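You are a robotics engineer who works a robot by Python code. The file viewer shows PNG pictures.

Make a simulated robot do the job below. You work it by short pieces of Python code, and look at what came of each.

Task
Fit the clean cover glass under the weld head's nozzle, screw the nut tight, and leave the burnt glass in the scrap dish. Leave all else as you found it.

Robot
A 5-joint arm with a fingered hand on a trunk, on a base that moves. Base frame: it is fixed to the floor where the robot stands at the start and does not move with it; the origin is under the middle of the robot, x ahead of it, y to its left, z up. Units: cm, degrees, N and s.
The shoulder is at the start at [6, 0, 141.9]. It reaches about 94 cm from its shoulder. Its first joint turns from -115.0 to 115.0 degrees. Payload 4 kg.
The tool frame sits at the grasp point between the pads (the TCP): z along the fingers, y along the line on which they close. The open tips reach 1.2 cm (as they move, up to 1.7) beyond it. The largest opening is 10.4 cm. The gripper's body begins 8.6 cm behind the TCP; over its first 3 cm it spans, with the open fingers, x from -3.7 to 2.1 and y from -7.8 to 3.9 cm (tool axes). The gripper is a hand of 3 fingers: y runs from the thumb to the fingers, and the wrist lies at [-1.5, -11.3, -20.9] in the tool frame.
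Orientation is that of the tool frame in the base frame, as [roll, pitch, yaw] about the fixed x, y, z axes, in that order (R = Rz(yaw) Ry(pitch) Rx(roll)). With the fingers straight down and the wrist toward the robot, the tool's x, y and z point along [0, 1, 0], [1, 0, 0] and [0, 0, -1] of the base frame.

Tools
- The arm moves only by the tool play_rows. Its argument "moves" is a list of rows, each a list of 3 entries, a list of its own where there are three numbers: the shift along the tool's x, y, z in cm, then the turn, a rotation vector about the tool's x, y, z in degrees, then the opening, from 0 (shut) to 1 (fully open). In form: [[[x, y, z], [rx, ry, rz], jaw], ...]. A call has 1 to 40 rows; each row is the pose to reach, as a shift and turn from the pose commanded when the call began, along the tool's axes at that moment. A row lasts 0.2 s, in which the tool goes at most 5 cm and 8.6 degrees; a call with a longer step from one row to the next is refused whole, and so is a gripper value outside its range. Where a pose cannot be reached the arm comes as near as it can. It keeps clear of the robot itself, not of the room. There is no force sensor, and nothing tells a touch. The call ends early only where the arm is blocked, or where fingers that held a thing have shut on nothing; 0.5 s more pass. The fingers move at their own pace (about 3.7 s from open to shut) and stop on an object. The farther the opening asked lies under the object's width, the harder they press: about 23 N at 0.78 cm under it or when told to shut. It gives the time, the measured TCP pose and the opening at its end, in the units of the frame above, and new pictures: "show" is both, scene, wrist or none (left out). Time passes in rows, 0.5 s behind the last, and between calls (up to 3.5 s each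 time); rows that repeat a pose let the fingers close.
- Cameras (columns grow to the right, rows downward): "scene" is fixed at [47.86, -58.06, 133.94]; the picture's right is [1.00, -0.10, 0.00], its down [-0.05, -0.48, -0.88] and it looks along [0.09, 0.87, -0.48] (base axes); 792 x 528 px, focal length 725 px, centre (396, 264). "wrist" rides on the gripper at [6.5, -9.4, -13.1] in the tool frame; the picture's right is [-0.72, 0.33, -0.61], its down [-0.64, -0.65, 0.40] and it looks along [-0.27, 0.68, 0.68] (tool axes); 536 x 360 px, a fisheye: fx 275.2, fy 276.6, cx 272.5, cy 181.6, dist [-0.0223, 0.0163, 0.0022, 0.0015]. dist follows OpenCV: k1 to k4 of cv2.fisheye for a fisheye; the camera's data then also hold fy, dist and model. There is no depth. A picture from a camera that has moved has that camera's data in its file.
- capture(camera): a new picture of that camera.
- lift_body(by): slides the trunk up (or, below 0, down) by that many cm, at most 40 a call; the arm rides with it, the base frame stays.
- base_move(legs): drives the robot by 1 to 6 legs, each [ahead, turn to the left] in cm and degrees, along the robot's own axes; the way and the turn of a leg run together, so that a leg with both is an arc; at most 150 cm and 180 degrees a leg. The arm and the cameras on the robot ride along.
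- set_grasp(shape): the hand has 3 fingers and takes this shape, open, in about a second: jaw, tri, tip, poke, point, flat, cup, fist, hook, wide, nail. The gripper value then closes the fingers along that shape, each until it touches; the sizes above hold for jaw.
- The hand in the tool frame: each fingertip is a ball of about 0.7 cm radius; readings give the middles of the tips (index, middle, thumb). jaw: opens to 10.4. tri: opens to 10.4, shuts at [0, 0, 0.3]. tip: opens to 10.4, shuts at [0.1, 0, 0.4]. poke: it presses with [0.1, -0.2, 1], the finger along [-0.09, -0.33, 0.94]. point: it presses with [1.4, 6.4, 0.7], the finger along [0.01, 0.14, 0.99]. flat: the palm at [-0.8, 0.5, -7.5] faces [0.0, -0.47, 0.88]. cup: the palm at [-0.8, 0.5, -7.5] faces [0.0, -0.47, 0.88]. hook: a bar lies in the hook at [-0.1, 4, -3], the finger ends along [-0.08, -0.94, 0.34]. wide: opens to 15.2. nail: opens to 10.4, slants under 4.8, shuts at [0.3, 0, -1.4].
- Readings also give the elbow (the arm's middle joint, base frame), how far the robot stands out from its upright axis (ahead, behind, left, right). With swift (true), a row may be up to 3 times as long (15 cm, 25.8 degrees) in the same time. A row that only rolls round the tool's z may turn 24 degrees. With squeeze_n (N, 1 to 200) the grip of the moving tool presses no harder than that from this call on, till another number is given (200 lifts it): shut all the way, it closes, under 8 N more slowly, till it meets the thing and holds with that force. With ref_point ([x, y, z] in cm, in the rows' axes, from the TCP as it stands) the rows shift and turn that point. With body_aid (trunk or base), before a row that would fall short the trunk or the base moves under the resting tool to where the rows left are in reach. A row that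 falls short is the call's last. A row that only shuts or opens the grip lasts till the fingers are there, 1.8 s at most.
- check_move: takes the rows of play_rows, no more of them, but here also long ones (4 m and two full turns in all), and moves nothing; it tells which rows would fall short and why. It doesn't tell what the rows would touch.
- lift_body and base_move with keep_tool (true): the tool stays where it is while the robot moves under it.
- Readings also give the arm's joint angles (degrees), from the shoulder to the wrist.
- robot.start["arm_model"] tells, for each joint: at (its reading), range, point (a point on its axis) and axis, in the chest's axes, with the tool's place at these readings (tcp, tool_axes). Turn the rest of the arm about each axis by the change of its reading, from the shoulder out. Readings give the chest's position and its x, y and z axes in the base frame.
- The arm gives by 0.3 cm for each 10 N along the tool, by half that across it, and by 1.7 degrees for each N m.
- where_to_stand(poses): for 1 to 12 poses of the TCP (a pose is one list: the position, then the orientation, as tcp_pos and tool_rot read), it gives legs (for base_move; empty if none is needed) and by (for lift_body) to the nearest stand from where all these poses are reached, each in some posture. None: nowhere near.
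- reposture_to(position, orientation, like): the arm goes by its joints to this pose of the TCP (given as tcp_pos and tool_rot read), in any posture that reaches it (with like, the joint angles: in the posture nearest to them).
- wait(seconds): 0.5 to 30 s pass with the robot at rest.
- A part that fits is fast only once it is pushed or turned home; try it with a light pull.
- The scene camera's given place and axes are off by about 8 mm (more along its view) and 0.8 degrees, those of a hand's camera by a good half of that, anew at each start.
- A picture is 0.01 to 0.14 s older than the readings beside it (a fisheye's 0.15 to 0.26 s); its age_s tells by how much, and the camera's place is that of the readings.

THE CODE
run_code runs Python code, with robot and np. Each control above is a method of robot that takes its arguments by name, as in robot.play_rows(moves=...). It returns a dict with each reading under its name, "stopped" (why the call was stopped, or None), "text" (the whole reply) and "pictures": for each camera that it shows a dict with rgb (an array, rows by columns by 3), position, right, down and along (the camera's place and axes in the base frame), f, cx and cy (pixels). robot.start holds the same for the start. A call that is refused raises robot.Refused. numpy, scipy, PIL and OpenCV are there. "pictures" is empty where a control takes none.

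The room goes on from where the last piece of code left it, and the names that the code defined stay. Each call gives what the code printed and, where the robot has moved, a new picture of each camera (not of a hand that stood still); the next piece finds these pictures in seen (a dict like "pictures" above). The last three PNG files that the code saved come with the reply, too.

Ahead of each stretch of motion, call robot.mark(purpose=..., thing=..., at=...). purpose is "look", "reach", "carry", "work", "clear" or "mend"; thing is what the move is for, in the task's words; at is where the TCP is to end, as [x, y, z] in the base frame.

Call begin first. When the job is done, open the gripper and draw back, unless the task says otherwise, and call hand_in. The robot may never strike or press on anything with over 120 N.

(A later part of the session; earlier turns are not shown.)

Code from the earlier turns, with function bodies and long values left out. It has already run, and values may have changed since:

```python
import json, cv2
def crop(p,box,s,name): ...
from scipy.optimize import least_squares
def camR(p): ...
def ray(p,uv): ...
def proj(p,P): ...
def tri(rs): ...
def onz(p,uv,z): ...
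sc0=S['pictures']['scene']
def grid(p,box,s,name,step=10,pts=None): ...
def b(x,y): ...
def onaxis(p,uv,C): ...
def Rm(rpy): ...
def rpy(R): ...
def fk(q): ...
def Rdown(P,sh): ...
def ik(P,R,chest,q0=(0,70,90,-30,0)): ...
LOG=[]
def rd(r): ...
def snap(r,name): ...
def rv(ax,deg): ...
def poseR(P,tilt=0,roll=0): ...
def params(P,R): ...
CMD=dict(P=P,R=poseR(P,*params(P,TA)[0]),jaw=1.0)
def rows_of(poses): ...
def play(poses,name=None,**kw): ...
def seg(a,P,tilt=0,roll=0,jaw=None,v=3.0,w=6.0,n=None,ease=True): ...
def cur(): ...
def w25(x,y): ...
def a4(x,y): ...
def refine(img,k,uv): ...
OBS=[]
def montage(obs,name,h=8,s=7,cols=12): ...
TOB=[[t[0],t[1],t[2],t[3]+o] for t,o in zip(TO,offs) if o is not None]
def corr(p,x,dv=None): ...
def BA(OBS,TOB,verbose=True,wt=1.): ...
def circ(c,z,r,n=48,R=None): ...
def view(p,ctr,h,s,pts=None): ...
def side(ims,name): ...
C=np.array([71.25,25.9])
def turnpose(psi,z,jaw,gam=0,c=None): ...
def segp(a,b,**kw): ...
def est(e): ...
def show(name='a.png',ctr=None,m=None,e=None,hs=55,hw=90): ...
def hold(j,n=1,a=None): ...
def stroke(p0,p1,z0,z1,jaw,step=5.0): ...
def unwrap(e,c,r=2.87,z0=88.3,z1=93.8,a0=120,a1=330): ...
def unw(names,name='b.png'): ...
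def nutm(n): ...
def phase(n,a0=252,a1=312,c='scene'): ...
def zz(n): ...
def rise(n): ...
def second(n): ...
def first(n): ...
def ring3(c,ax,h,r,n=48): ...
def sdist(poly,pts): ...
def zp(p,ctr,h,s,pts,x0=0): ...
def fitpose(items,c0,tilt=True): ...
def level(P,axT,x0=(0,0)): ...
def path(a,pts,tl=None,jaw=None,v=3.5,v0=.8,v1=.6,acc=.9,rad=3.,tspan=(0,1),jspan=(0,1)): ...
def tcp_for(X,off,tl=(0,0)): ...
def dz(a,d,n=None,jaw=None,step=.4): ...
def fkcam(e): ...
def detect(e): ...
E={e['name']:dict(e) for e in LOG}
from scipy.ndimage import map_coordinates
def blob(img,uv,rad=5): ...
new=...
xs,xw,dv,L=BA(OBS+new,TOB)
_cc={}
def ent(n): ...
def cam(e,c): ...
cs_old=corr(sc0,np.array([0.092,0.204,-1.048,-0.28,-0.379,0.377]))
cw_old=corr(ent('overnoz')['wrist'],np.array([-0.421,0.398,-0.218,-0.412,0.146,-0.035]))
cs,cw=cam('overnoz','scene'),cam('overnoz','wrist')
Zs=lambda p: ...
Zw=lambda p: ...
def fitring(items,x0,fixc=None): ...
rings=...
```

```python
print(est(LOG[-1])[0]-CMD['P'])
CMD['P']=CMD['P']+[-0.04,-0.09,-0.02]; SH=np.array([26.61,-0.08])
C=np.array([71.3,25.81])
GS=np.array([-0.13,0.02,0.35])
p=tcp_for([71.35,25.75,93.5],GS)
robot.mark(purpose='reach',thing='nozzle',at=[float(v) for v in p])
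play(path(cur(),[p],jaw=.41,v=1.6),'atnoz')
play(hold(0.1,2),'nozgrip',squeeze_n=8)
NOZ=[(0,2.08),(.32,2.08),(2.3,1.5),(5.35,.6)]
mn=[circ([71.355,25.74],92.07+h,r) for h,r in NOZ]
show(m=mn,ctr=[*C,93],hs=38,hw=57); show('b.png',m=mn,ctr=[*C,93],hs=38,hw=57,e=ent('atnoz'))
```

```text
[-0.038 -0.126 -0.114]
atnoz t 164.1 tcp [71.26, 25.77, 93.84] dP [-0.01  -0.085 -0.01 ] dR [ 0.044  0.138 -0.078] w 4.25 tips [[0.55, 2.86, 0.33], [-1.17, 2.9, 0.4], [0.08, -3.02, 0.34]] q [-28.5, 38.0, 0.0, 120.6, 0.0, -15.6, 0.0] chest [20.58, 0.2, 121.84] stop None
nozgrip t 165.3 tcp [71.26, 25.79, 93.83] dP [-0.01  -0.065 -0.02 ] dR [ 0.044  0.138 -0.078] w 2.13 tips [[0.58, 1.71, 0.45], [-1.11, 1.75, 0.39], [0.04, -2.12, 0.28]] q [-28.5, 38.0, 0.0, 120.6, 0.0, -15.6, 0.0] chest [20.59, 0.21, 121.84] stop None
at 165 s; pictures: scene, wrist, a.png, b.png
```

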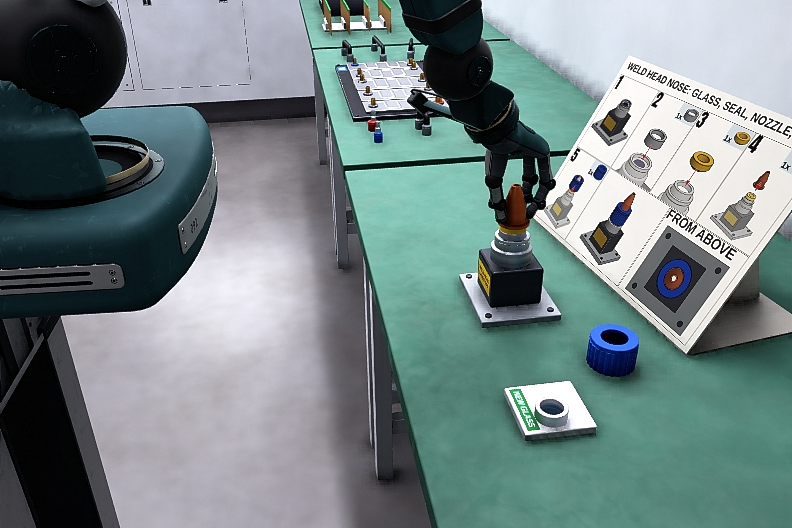

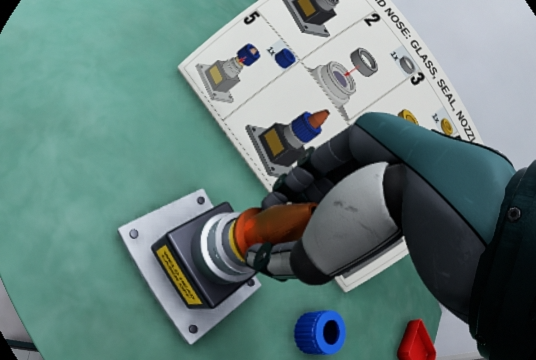

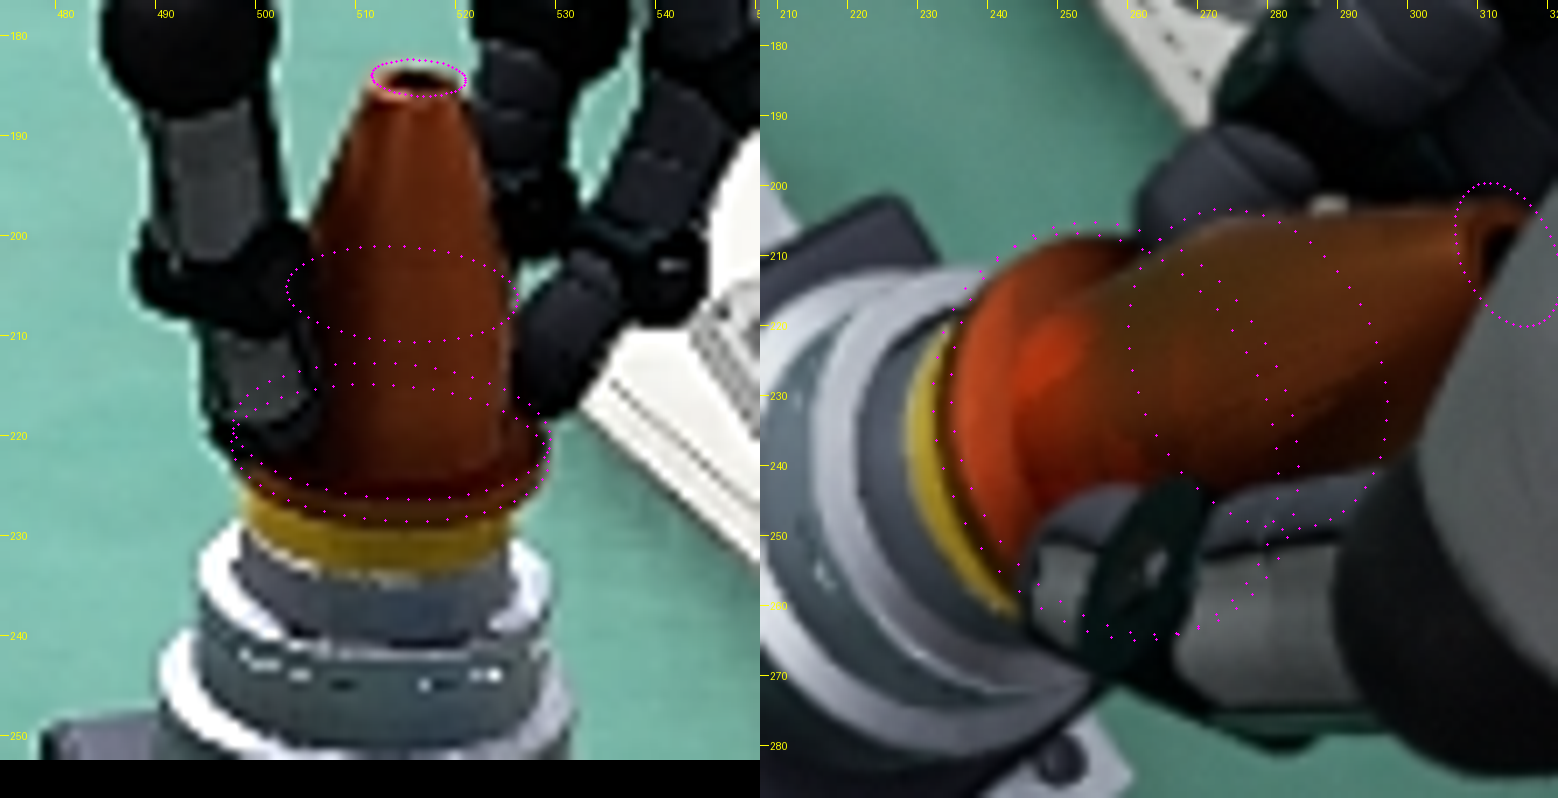

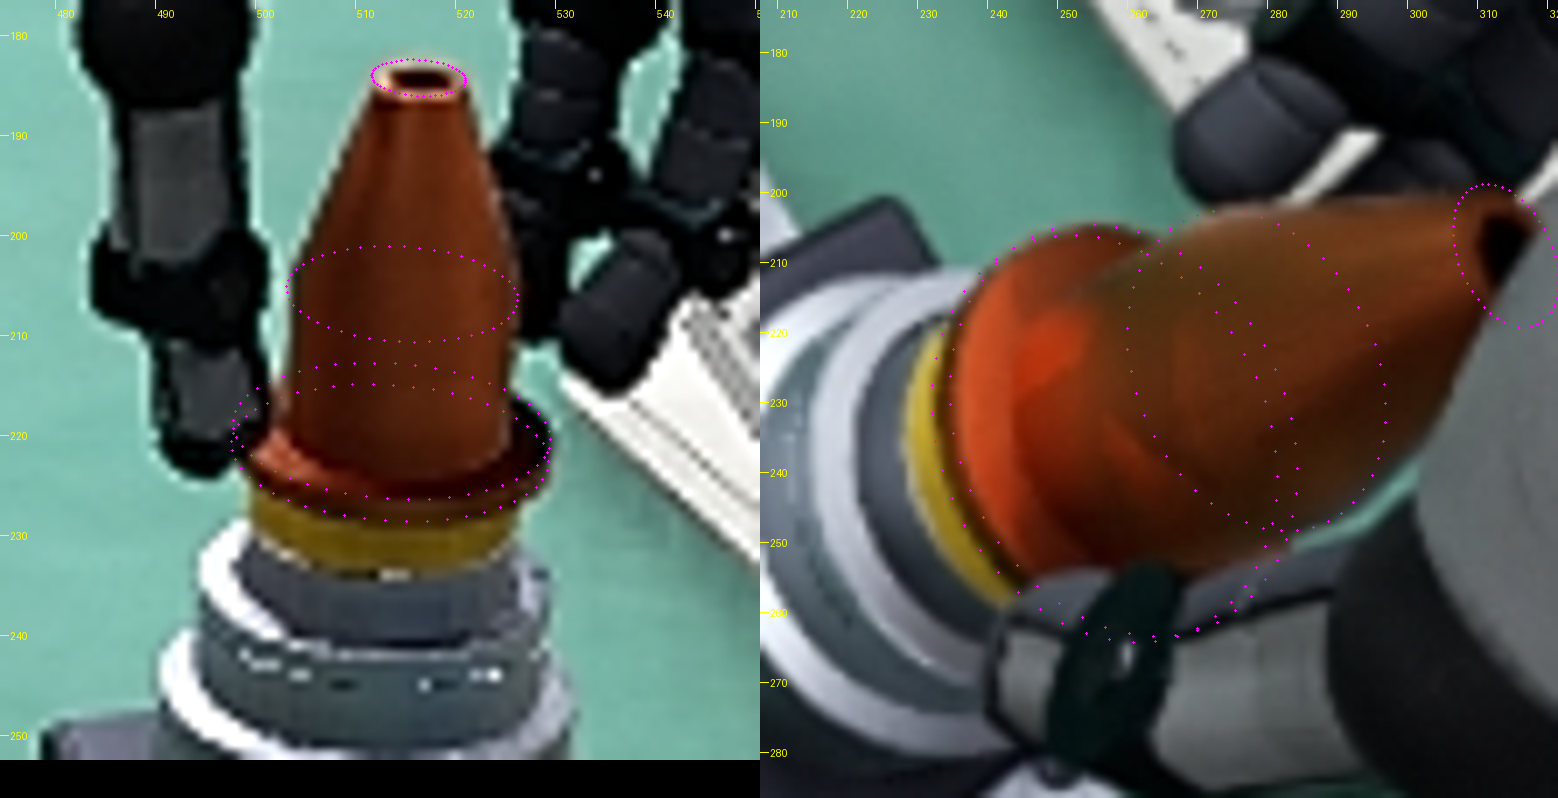

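```python
PNOZ0=cur()
robot.mark(purpose='carry',thing='nozzle',at=[62,13,82.2])
play(path(cur(),[CMD['P']+[0,0,3]],v=1.,v0=.35,v1=.8),'nozup')
show(m=[q+[0,0,3] for q in mn],ctr=[*C,93.5],hs=38,hw=57)
```

```text
nozup t 166.7 tcp [71.28, 25.81, 96.72] dP [ 0.01  -0.045 -0.13 ] dR [ 0.044  0.138 -0.078] w 2.07 tips [[0.6, 1.69, 0.48], [-1.11, 1.75, 0.39], [-0.07, -2.04, 0.28]] q [-28.5, 33.4, 0.0, 121.4, 0.0, -11.8, 0.0] chest [20.6, 0.2, 121.84] stop None
at 167 s; pictures: scene, wrist, a.png
```

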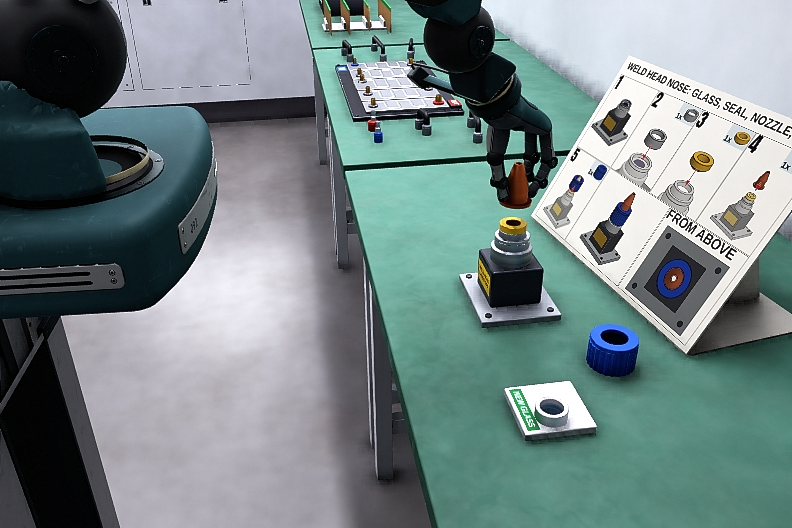

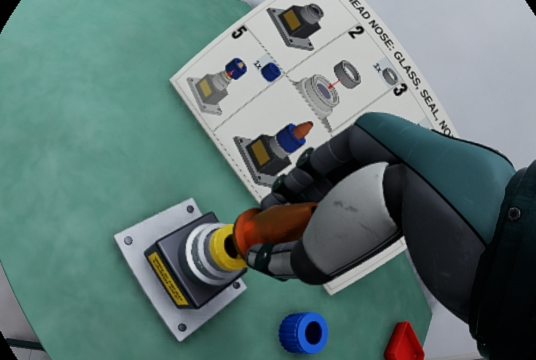

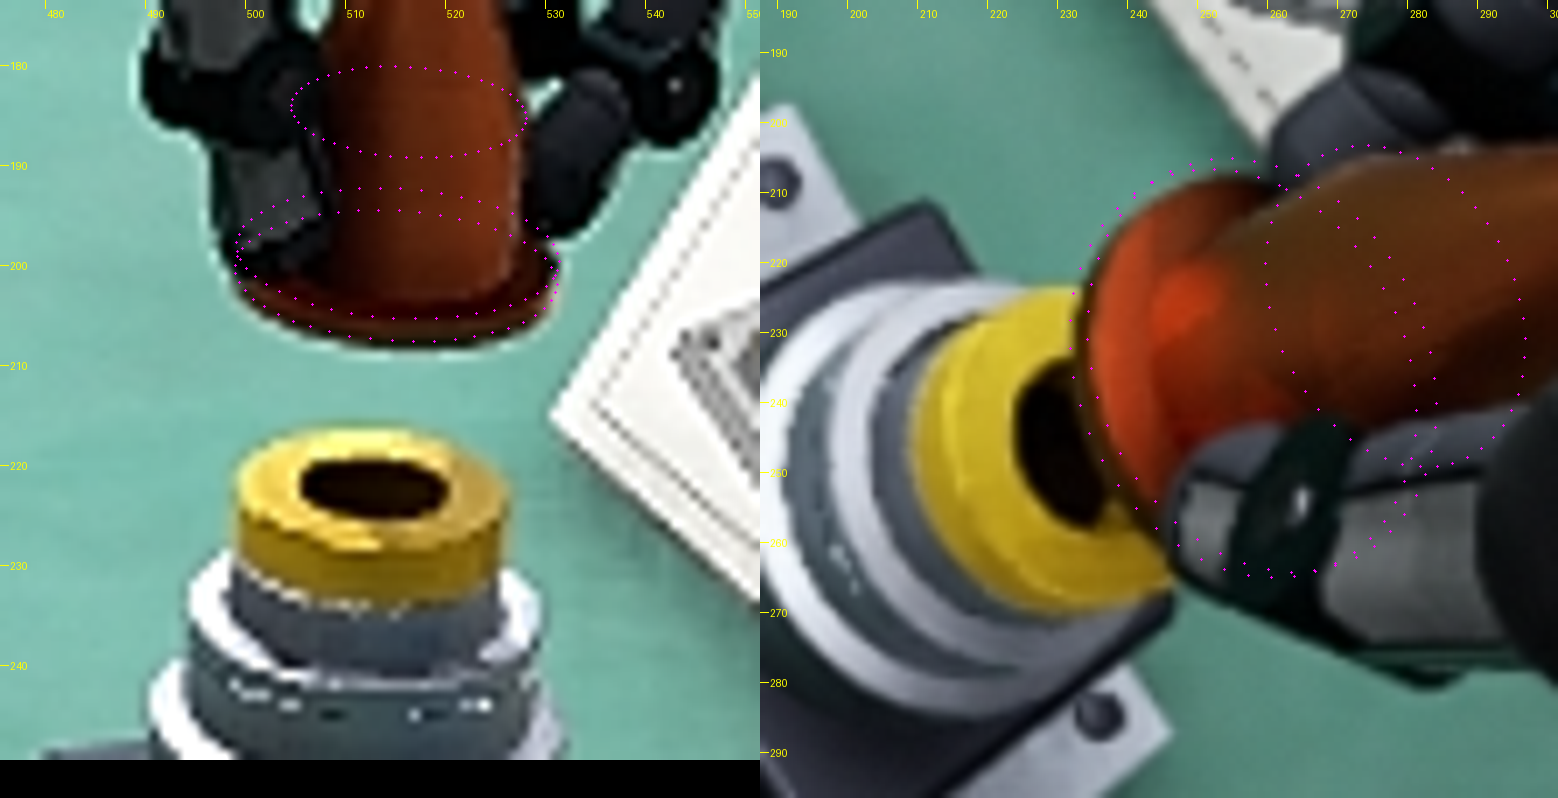

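```python
PN=np.array([62,12.5,82.45])
ps=path(cur(),[CMD['P']+[-1,-1.4,.8],[62,12.5,95],PN],rad=[1.5,6],v0=1.)
print(len(ps),robot.check_move(moves=rows_of(ps))['text'])
play(ps,'nozlow')
def flow(n0,n1,c,ctr,h):
    p0,p1=ent(n0)[c],ent(n1)[c]; u,v=np.round(proj(cam(n0,c),ctr)[0]).astype(int)
    a=cv2.cvtColor(p0['rgb'],cv2.COLOR_RGB2GRAY).astype(np.float32); b_=cv2.cvtColor(p1['rgb'],cv2.COLOR_RGB2GRAY).astype(np.float32)
    W=np.array([[1,0,u-h],[0,1,v-h]],np.float32)
    mt=cv2.matchTemplate(b_[v-h-8:v+h+9,u-h-8:u+h+9],a[v-h:v+h+1,u-h:u+h+1],cv2.TM_CCOEFF_NORMED); j,i=np.unravel_index(mt.argmax(),mt.shape); W[:,2]+=[i-8,j-8]
    try: cc,W=cv2.findTransformECC(a[v-h:v+h+1,u-h:u+h+1],b_,W,cv2.MOTION_TRANSLATION,(3,50,1e-4),None,1)
    except Exception: cc=0
    return W[:,2]-[u-h,v-h],round(cc,2)
play(dz(cur(),-.3,2),'nozlow2')
ctr=CMD['P']+CMD['R']@GS+[0,0,4.2]
print(flow('nozlow','nozlow2','scene',ctr,7),proj(cs,ctr-[0,0,.3])-proj(cs,ctr))
show(ctr=CMD['P'],hs=38,hw=57); show('b.png',ctr=CMD['P'],hs=38,hw=57,e=ent('nozlow'))
```

```text
12 every row is in reach
fingertips at the last pose, as now bent (base frame): [[63.4, 13.6, 82.0], [63.9, 11.9, 82.1], [60.0, 11.8, 82.2]]
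nozlow t 169.5 tcp [62.06, 12.54, 82.51] dP [0.06 0.04 0.06] dR [0.004 0.001 0.025] w 2.07 tips [[0.6, 1.69, 0.48], [-1.11, 1.75, 0.39], [-0.03, -2.18, 0.31]] q [-17.3, 54.1, 0.0, 137.5, 0.0, -48.6, 0.0] chest [20.6, 0.21, 121.84] stop None
nozlow2 t 170.3 tcp [61.89, 12.48, 82.27] dP [-0.11 -0.02  0.12] dR [ 0.034 -0.094  0.025] w 2.07 tips [[0.6, 1.69, 0.48], [-1.11, 1.75, 0.39], [-0.03, -2.18, 0.31]] q [-17.3, 54.5, 0.0, 137.4, 0.0, -49.0, -0.1] chest [20.57, 0.2, 121.85] stop None
(array([-0.738,  0.807]), 0.95) [[-0.086  2.091]]
at 170 s; pictures: scene, wrist, a.png, b.png
```

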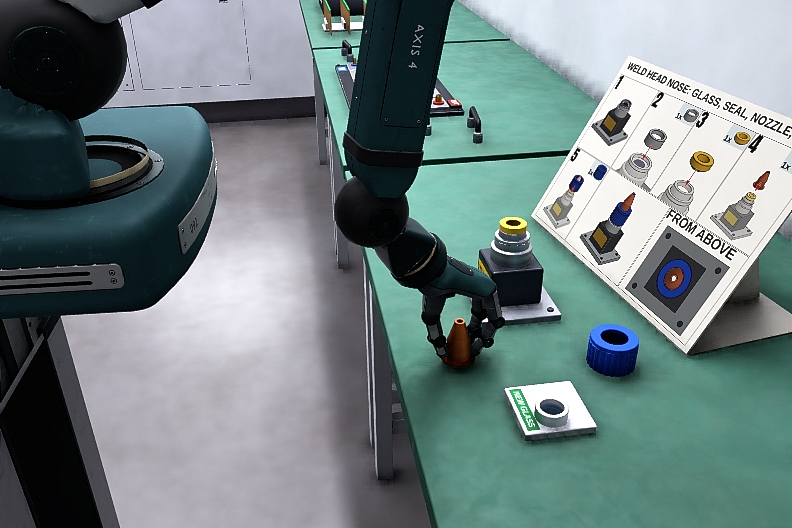

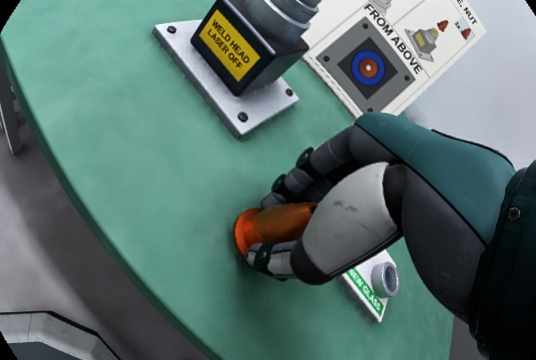

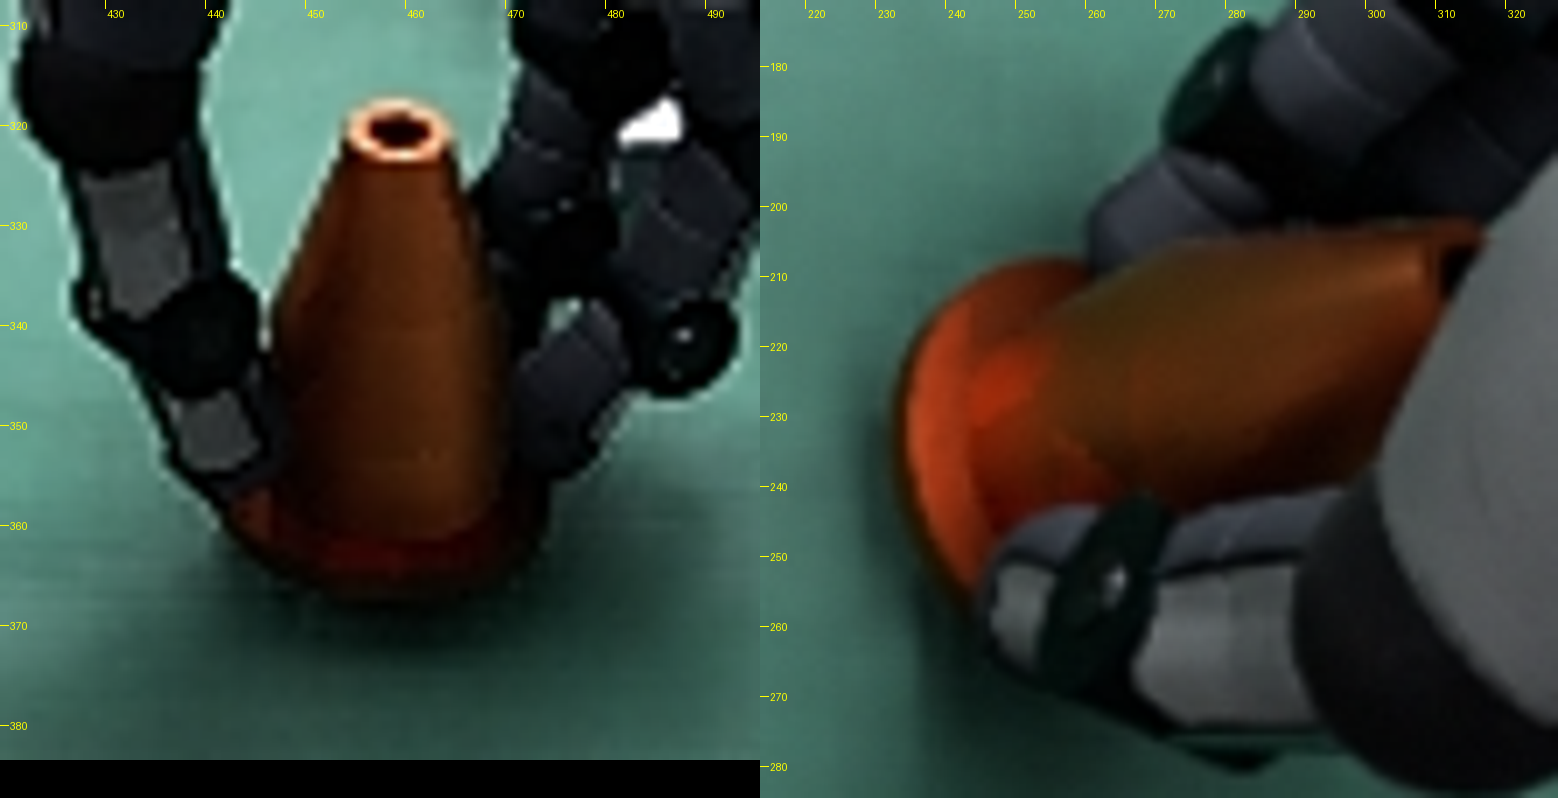

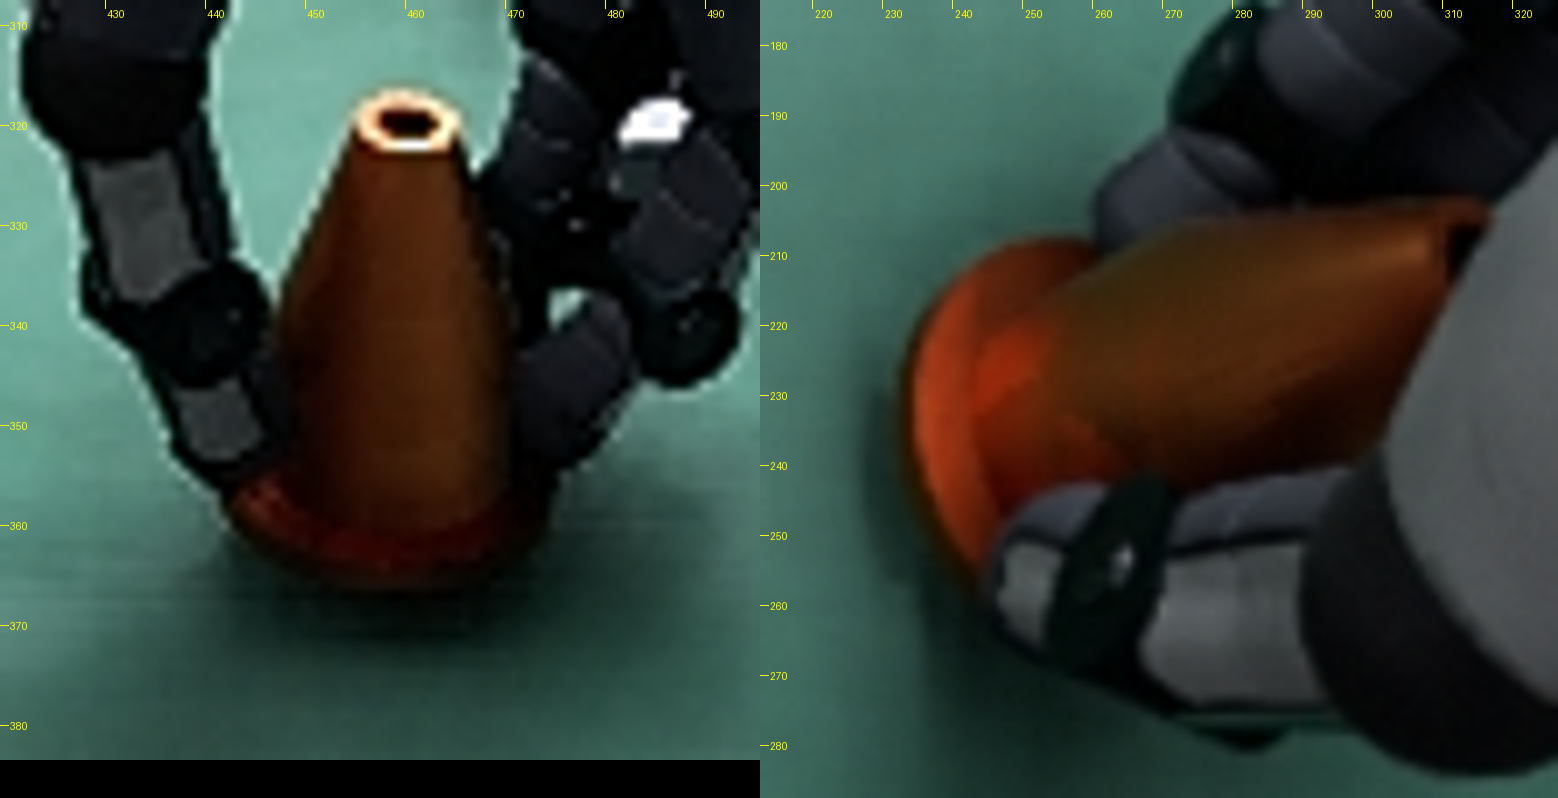

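```python
robot.mark(purpose='clear',thing='nozzle',at=[62,12.5,89])
play(dz(cur(),.12,1,jaw=.19)+dz(cur(),.12,1,jaw=.42),'nozfree')
PNOZ=cur()
print(flow('nozlow2','nozfree','scene',ctr,7))
show(ctr=CMD['P'],hs=38,hw=57)
```

```text
nozfree t 171.4 tcp [61.88, 12.48, 82.26] dP [-0.12 -0.02 -0.01] dR [0.004 0.001 0.025] w 4.27 tips [[0.58, 3.01, 0.43], [-1.2, 2.94, 0.36], [0.02, -3.0, 0.28]] q [-17.3, 54.4, 0.0, 137.4, 0.0, -48.9, -0.1] chest [20.59, 0.2, 121.84] stop None
(array([-0.678,  0.283]), 0.94)
at 171 s; pictures: scene, wrist, a.png
```

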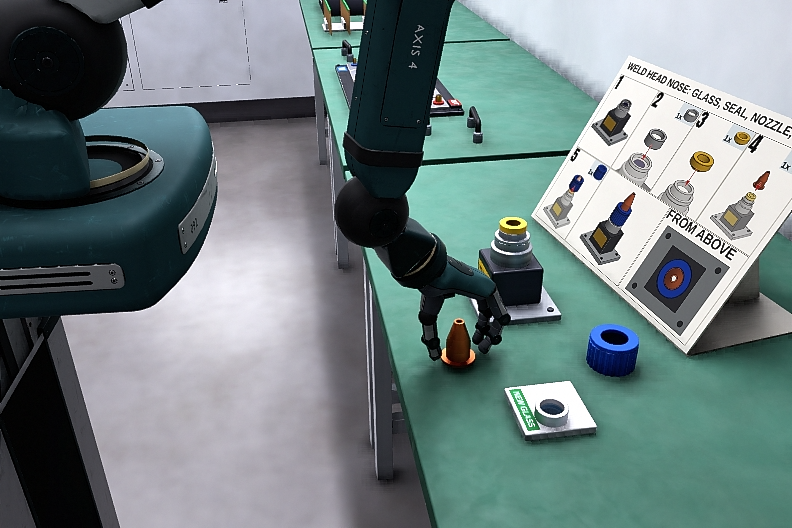

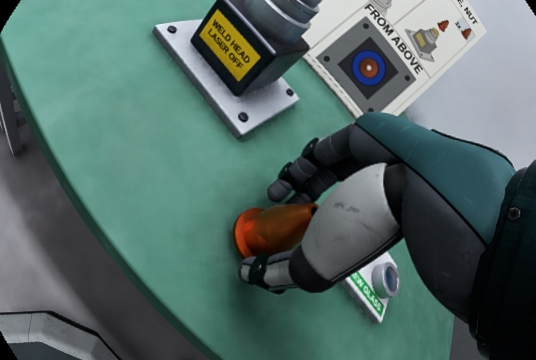

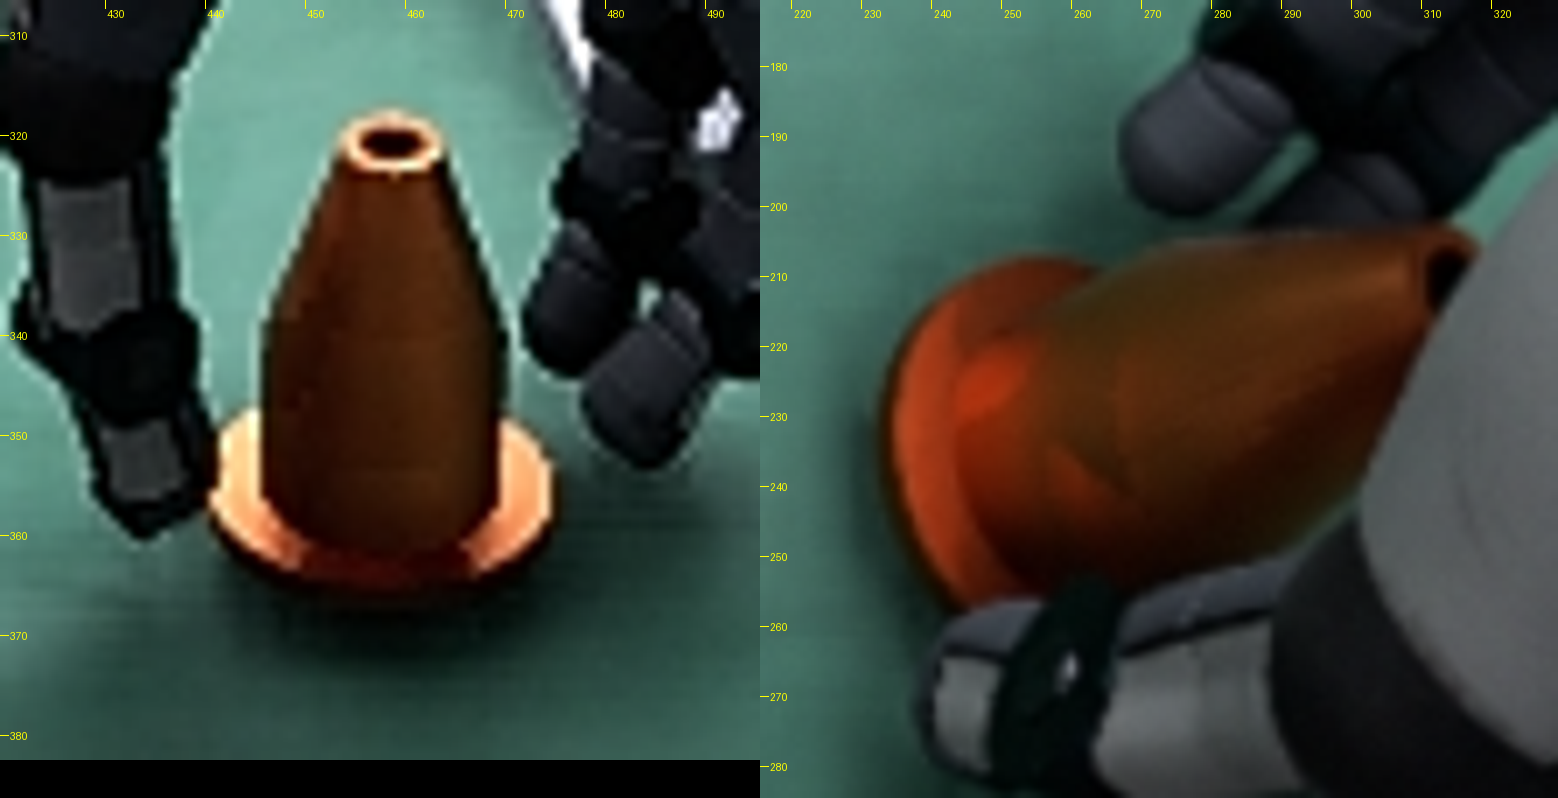

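```python
p=tcp_for([71.27,25.78,94.2],GS)
robot.mark(purpose='reach',thing='seal',at=[float(p[0]),float(p[1]),92.1])
ps=path(cur(),[CMD['P']+[0,0,14],p+[0,0,3],p],jaw=.47,rad=[6,2.5],jspan=(0,.3))
print(len(ps),robot.check_move(moves=rows_of(ps))['text'])
play(ps,'overseal'); print(est(LOG[-1])[0]-CMD['P'])
ms=[circ(C,92.07,1.8),circ(C,92.07,.98),circ(C,91.15,1.8),circ(C,90.11,2.35)]
show(m=ms,ctr=[*C,91.5],hs=32,hw=44); print(LOG[-1].get('dv'),LOG[-1].get('nob'))
```

```text
14 every row is in reach
fingertips at the last pose, as now bent (base frame): [[73.5, 27.8, 94.2], [74.2, 26.3, 94.2], [68.5, 24.4, 94.3]]
overseal t 174.5 tcp [71.1, 25.96, 94.54] dP [-0.09   0.075 -0.01 ] dR [-0.003  0.226 -0.249] w 4.72 tips [[0.59, 3.09, 0.42], [-1.1, 3.12, 0.41], [0.01, -3.11, 0.33]] q [-28.5, 36.8, 0.0, 120.8, 0.0, -14.5, 0.3] chest [20.6, 0.21, 121.84] stop None
[-0.011  0.014  0.009]
[-0.002 -0.041  0.037 -0.025 -0.009  0.001] 3
at 174 s; pictures: scene, wrist, a.png
```

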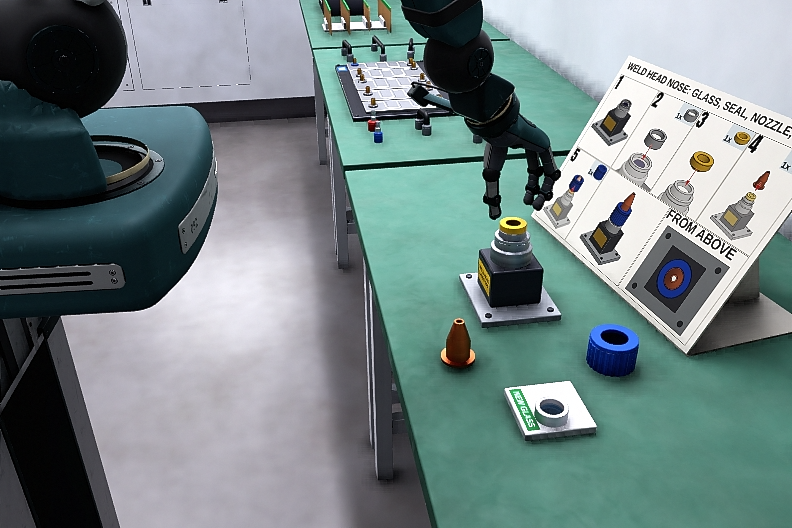

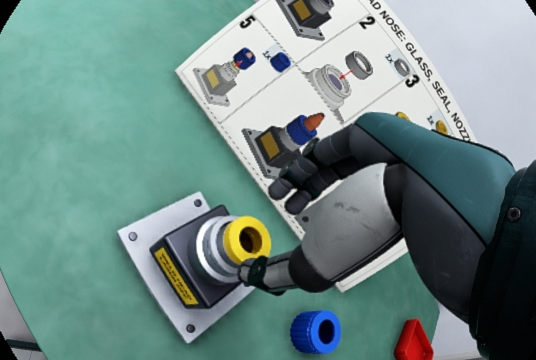

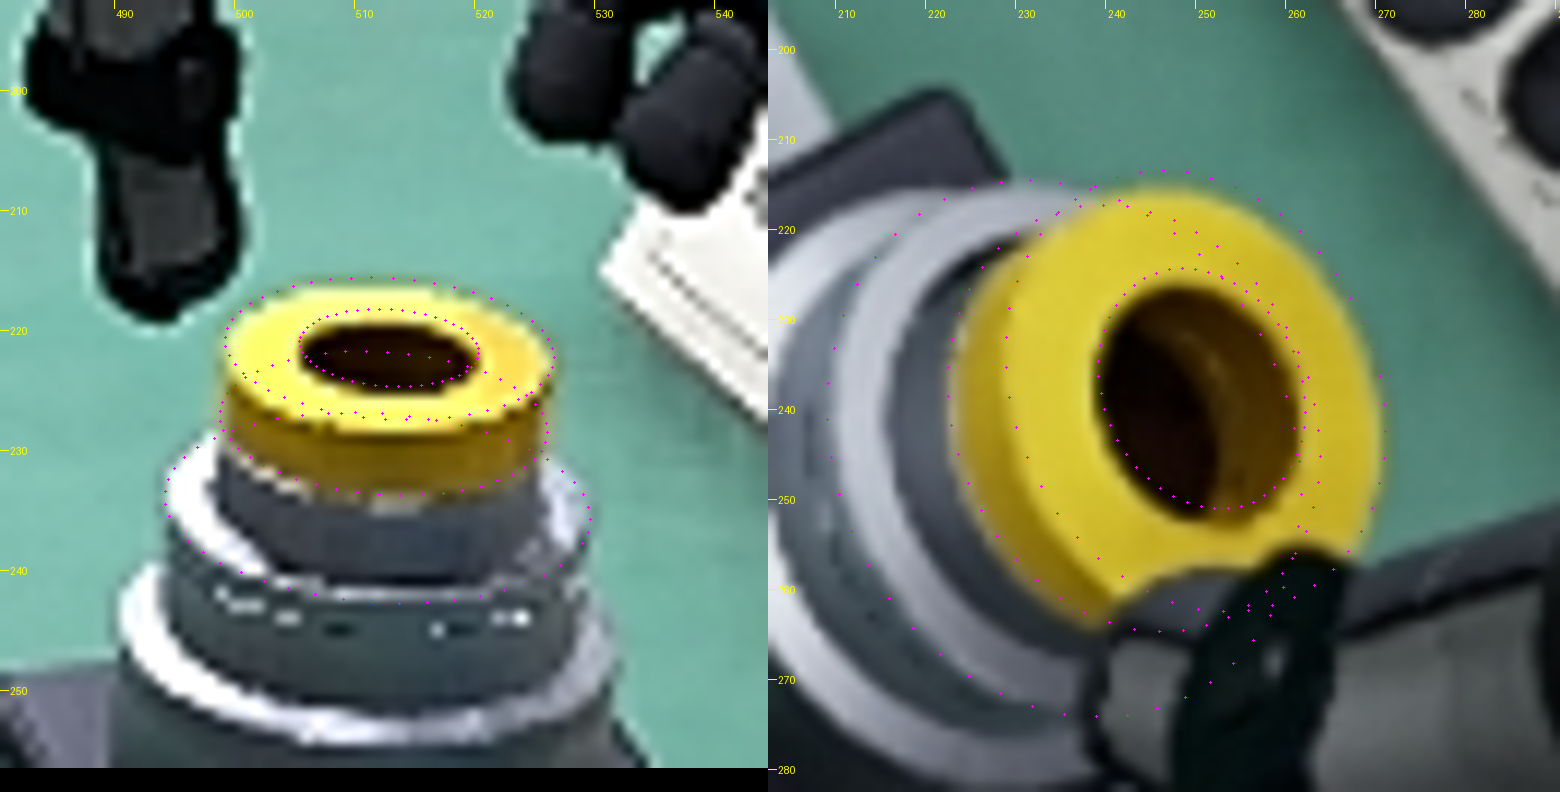

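```python
cs,cw=cam('overseal','scene'),cam('overseal','wrist')
X,_=tri([ray(cs,zp(cs,[*C,91.5],32,12,[(390,359)])[0]),ray(cw,zp(cw,[*C,91.5],44,9,[(1198,404)],768)[0])]); print(X,_)
pts=zp(cw,[*C,91.5],44,9,[(1140,320),(1190,365),(1218,440),(1212,500)],768)
print('bore bottom',least_squares(lambda z:sdist(proj(cw,circ(X,z[0],.96,90)),pts),[91]).x)
GS=np.array([-0.15,-0.08,0.35])
p=tcp_for([X[0],X[1],91.66],GS)
play(path(cur(),[p],v=.9),'atseal')
play(hold(0.15,2),'sealgrip',squeeze_n=5); print(est(LOG[-1])[0]-CMD['P'])
ms=[circ(X,X[2],1.8),circ(X,X[2],.96),circ(X,91.15,1.8),circ(C,90.11,2.35)]
show(m=ms,ctr=[*C,91.5],hs=32,hw=44); show('b.png',m=ms,ctr=[*C,91.5],hs=32,hw=44,e=ent('atseal'))
```

```text
[71.276 25.719 91.959] [0.02, 0.02]
bore bottom [90.86]
atseal t 175.5 tcp [71.24, 25.88, 91.95] dP [-0.035 -0.009 -0.06 ] dR [-0.051  0.314 -0.209] w 4.72 tips [[0.59, 3.09, 0.42], [-1.1, 3.12, 0.41], [0.01, -3.11, 0.33]] q [-28.5, 41.0, 0.0, 119.7, 0.0, -17.4, 0.3] chest [20.6, 0.21, 121.84] stop None
sealgrip t 176.6 tcp [71.23, 25.87, 91.98] dP [-0.045 -0.019 -0.03 ] dR [-0.051  0.314 -0.209] w 2.91 tips [[0.64, 2.13, 0.48], [-1.09, 2.22, 0.31], [0.02, -2.32, 0.25]] q [-28.5, 40.9, 0.0, 119.7, 0.0, -17.5, 0.3] chest [20.59, 0.2, 121.84] stop None
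[-0.01   0.009 -0.004]
at 177 s; pictures: scene, wrist, a.png, b.png
```

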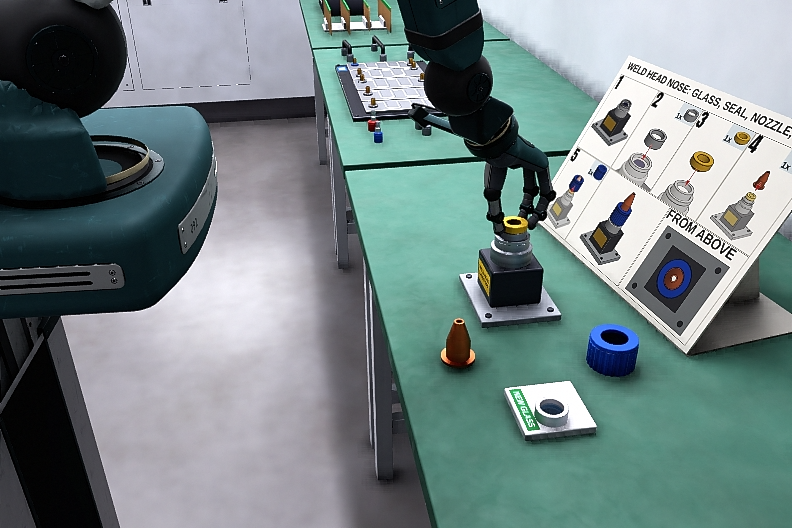

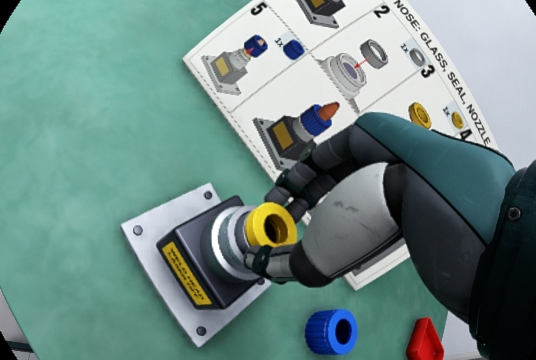

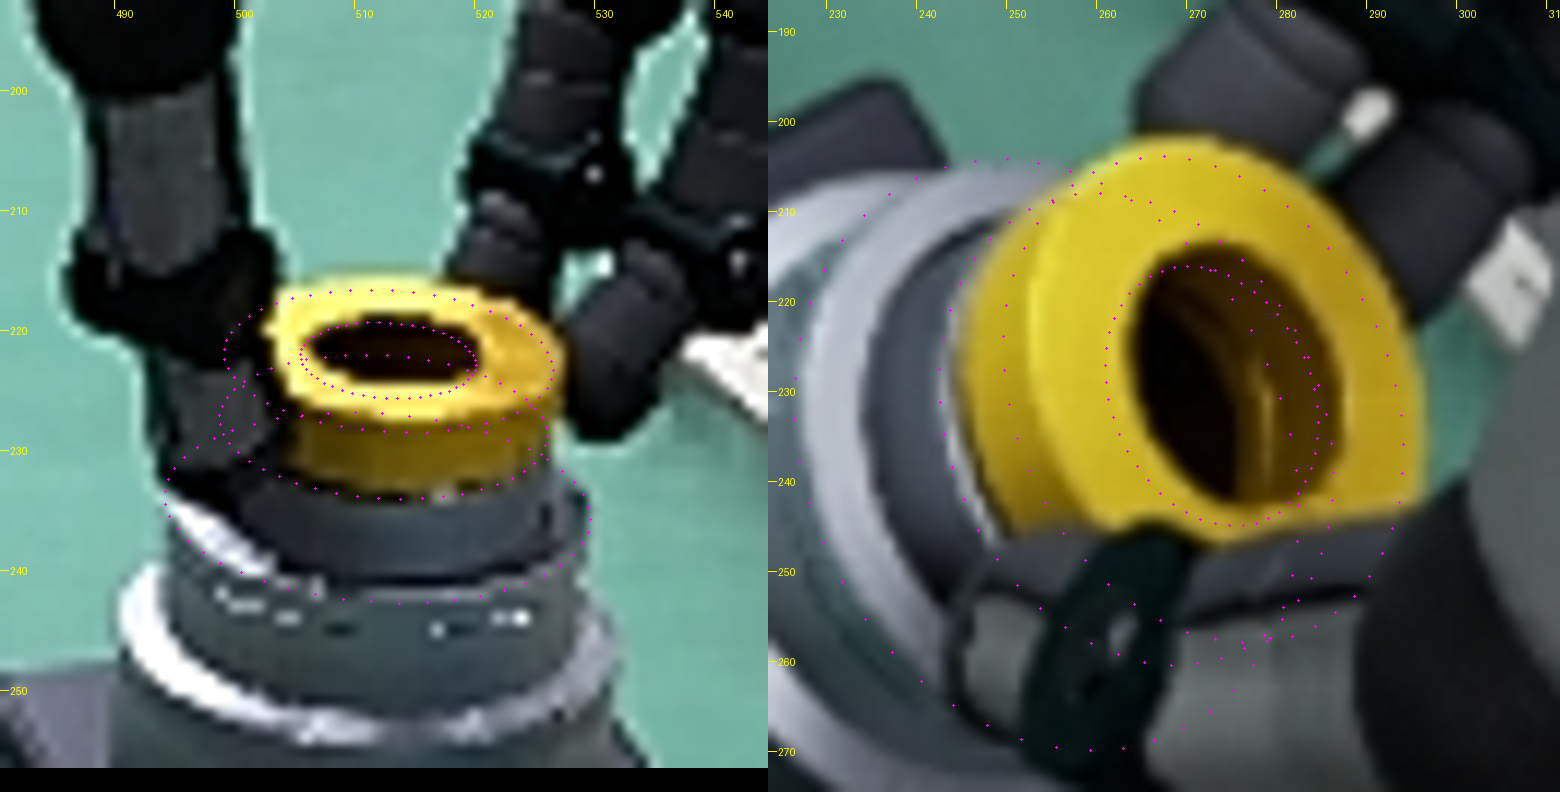

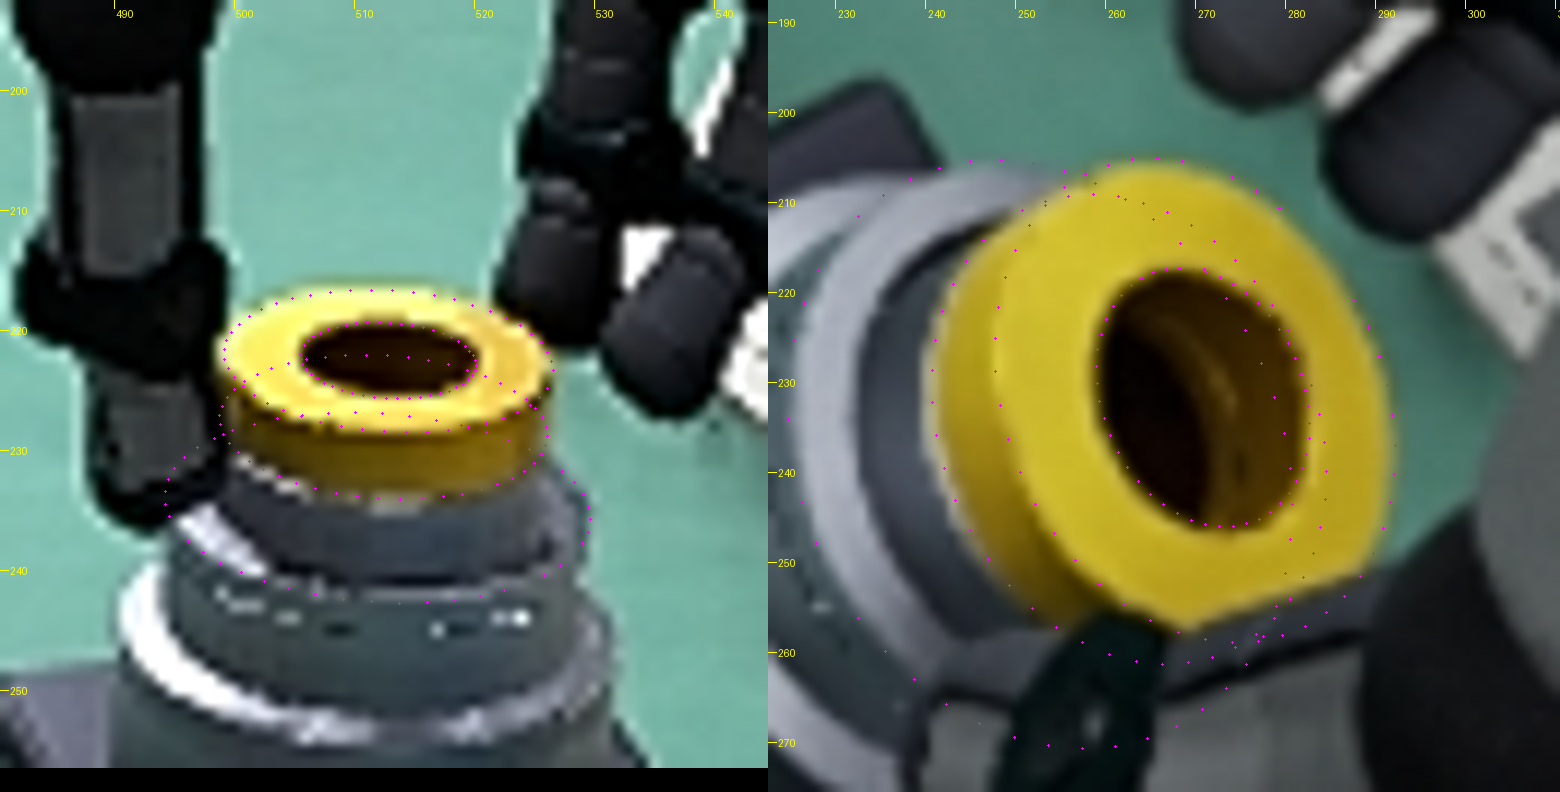

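```python
PSEAL0=cur()
robot.mark(purpose='carry',thing='seal',at=[71.3,12.6,81.3])
play(path(cur(),[CMD['P']+[0,0,2.8]],v=1.,v0=.35,v1=.8),'sealup')
show(m=[q+[0,0,2.8] for q in ms[:3]],ctr=[*C,92.5],hs=32,hw=50)
```

```text
sealup t 178.0 tcp [71.24, 26.02, 94.71] dP [-0.035  0.131 -0.1  ] dR [-0.003  0.226 -0.209] w 2.94 tips [[0.64, 2.13, 0.48], [-1.09, 2.22, 0.31], [0.02, -2.32, 0.25]] q [-28.5, 36.5, 0.0, 120.7, 0.0, -14.1, 0.3] chest [20.57, 0.2, 121.84] stop None
at 178 s; pictures: scene, wrist, a.png
```

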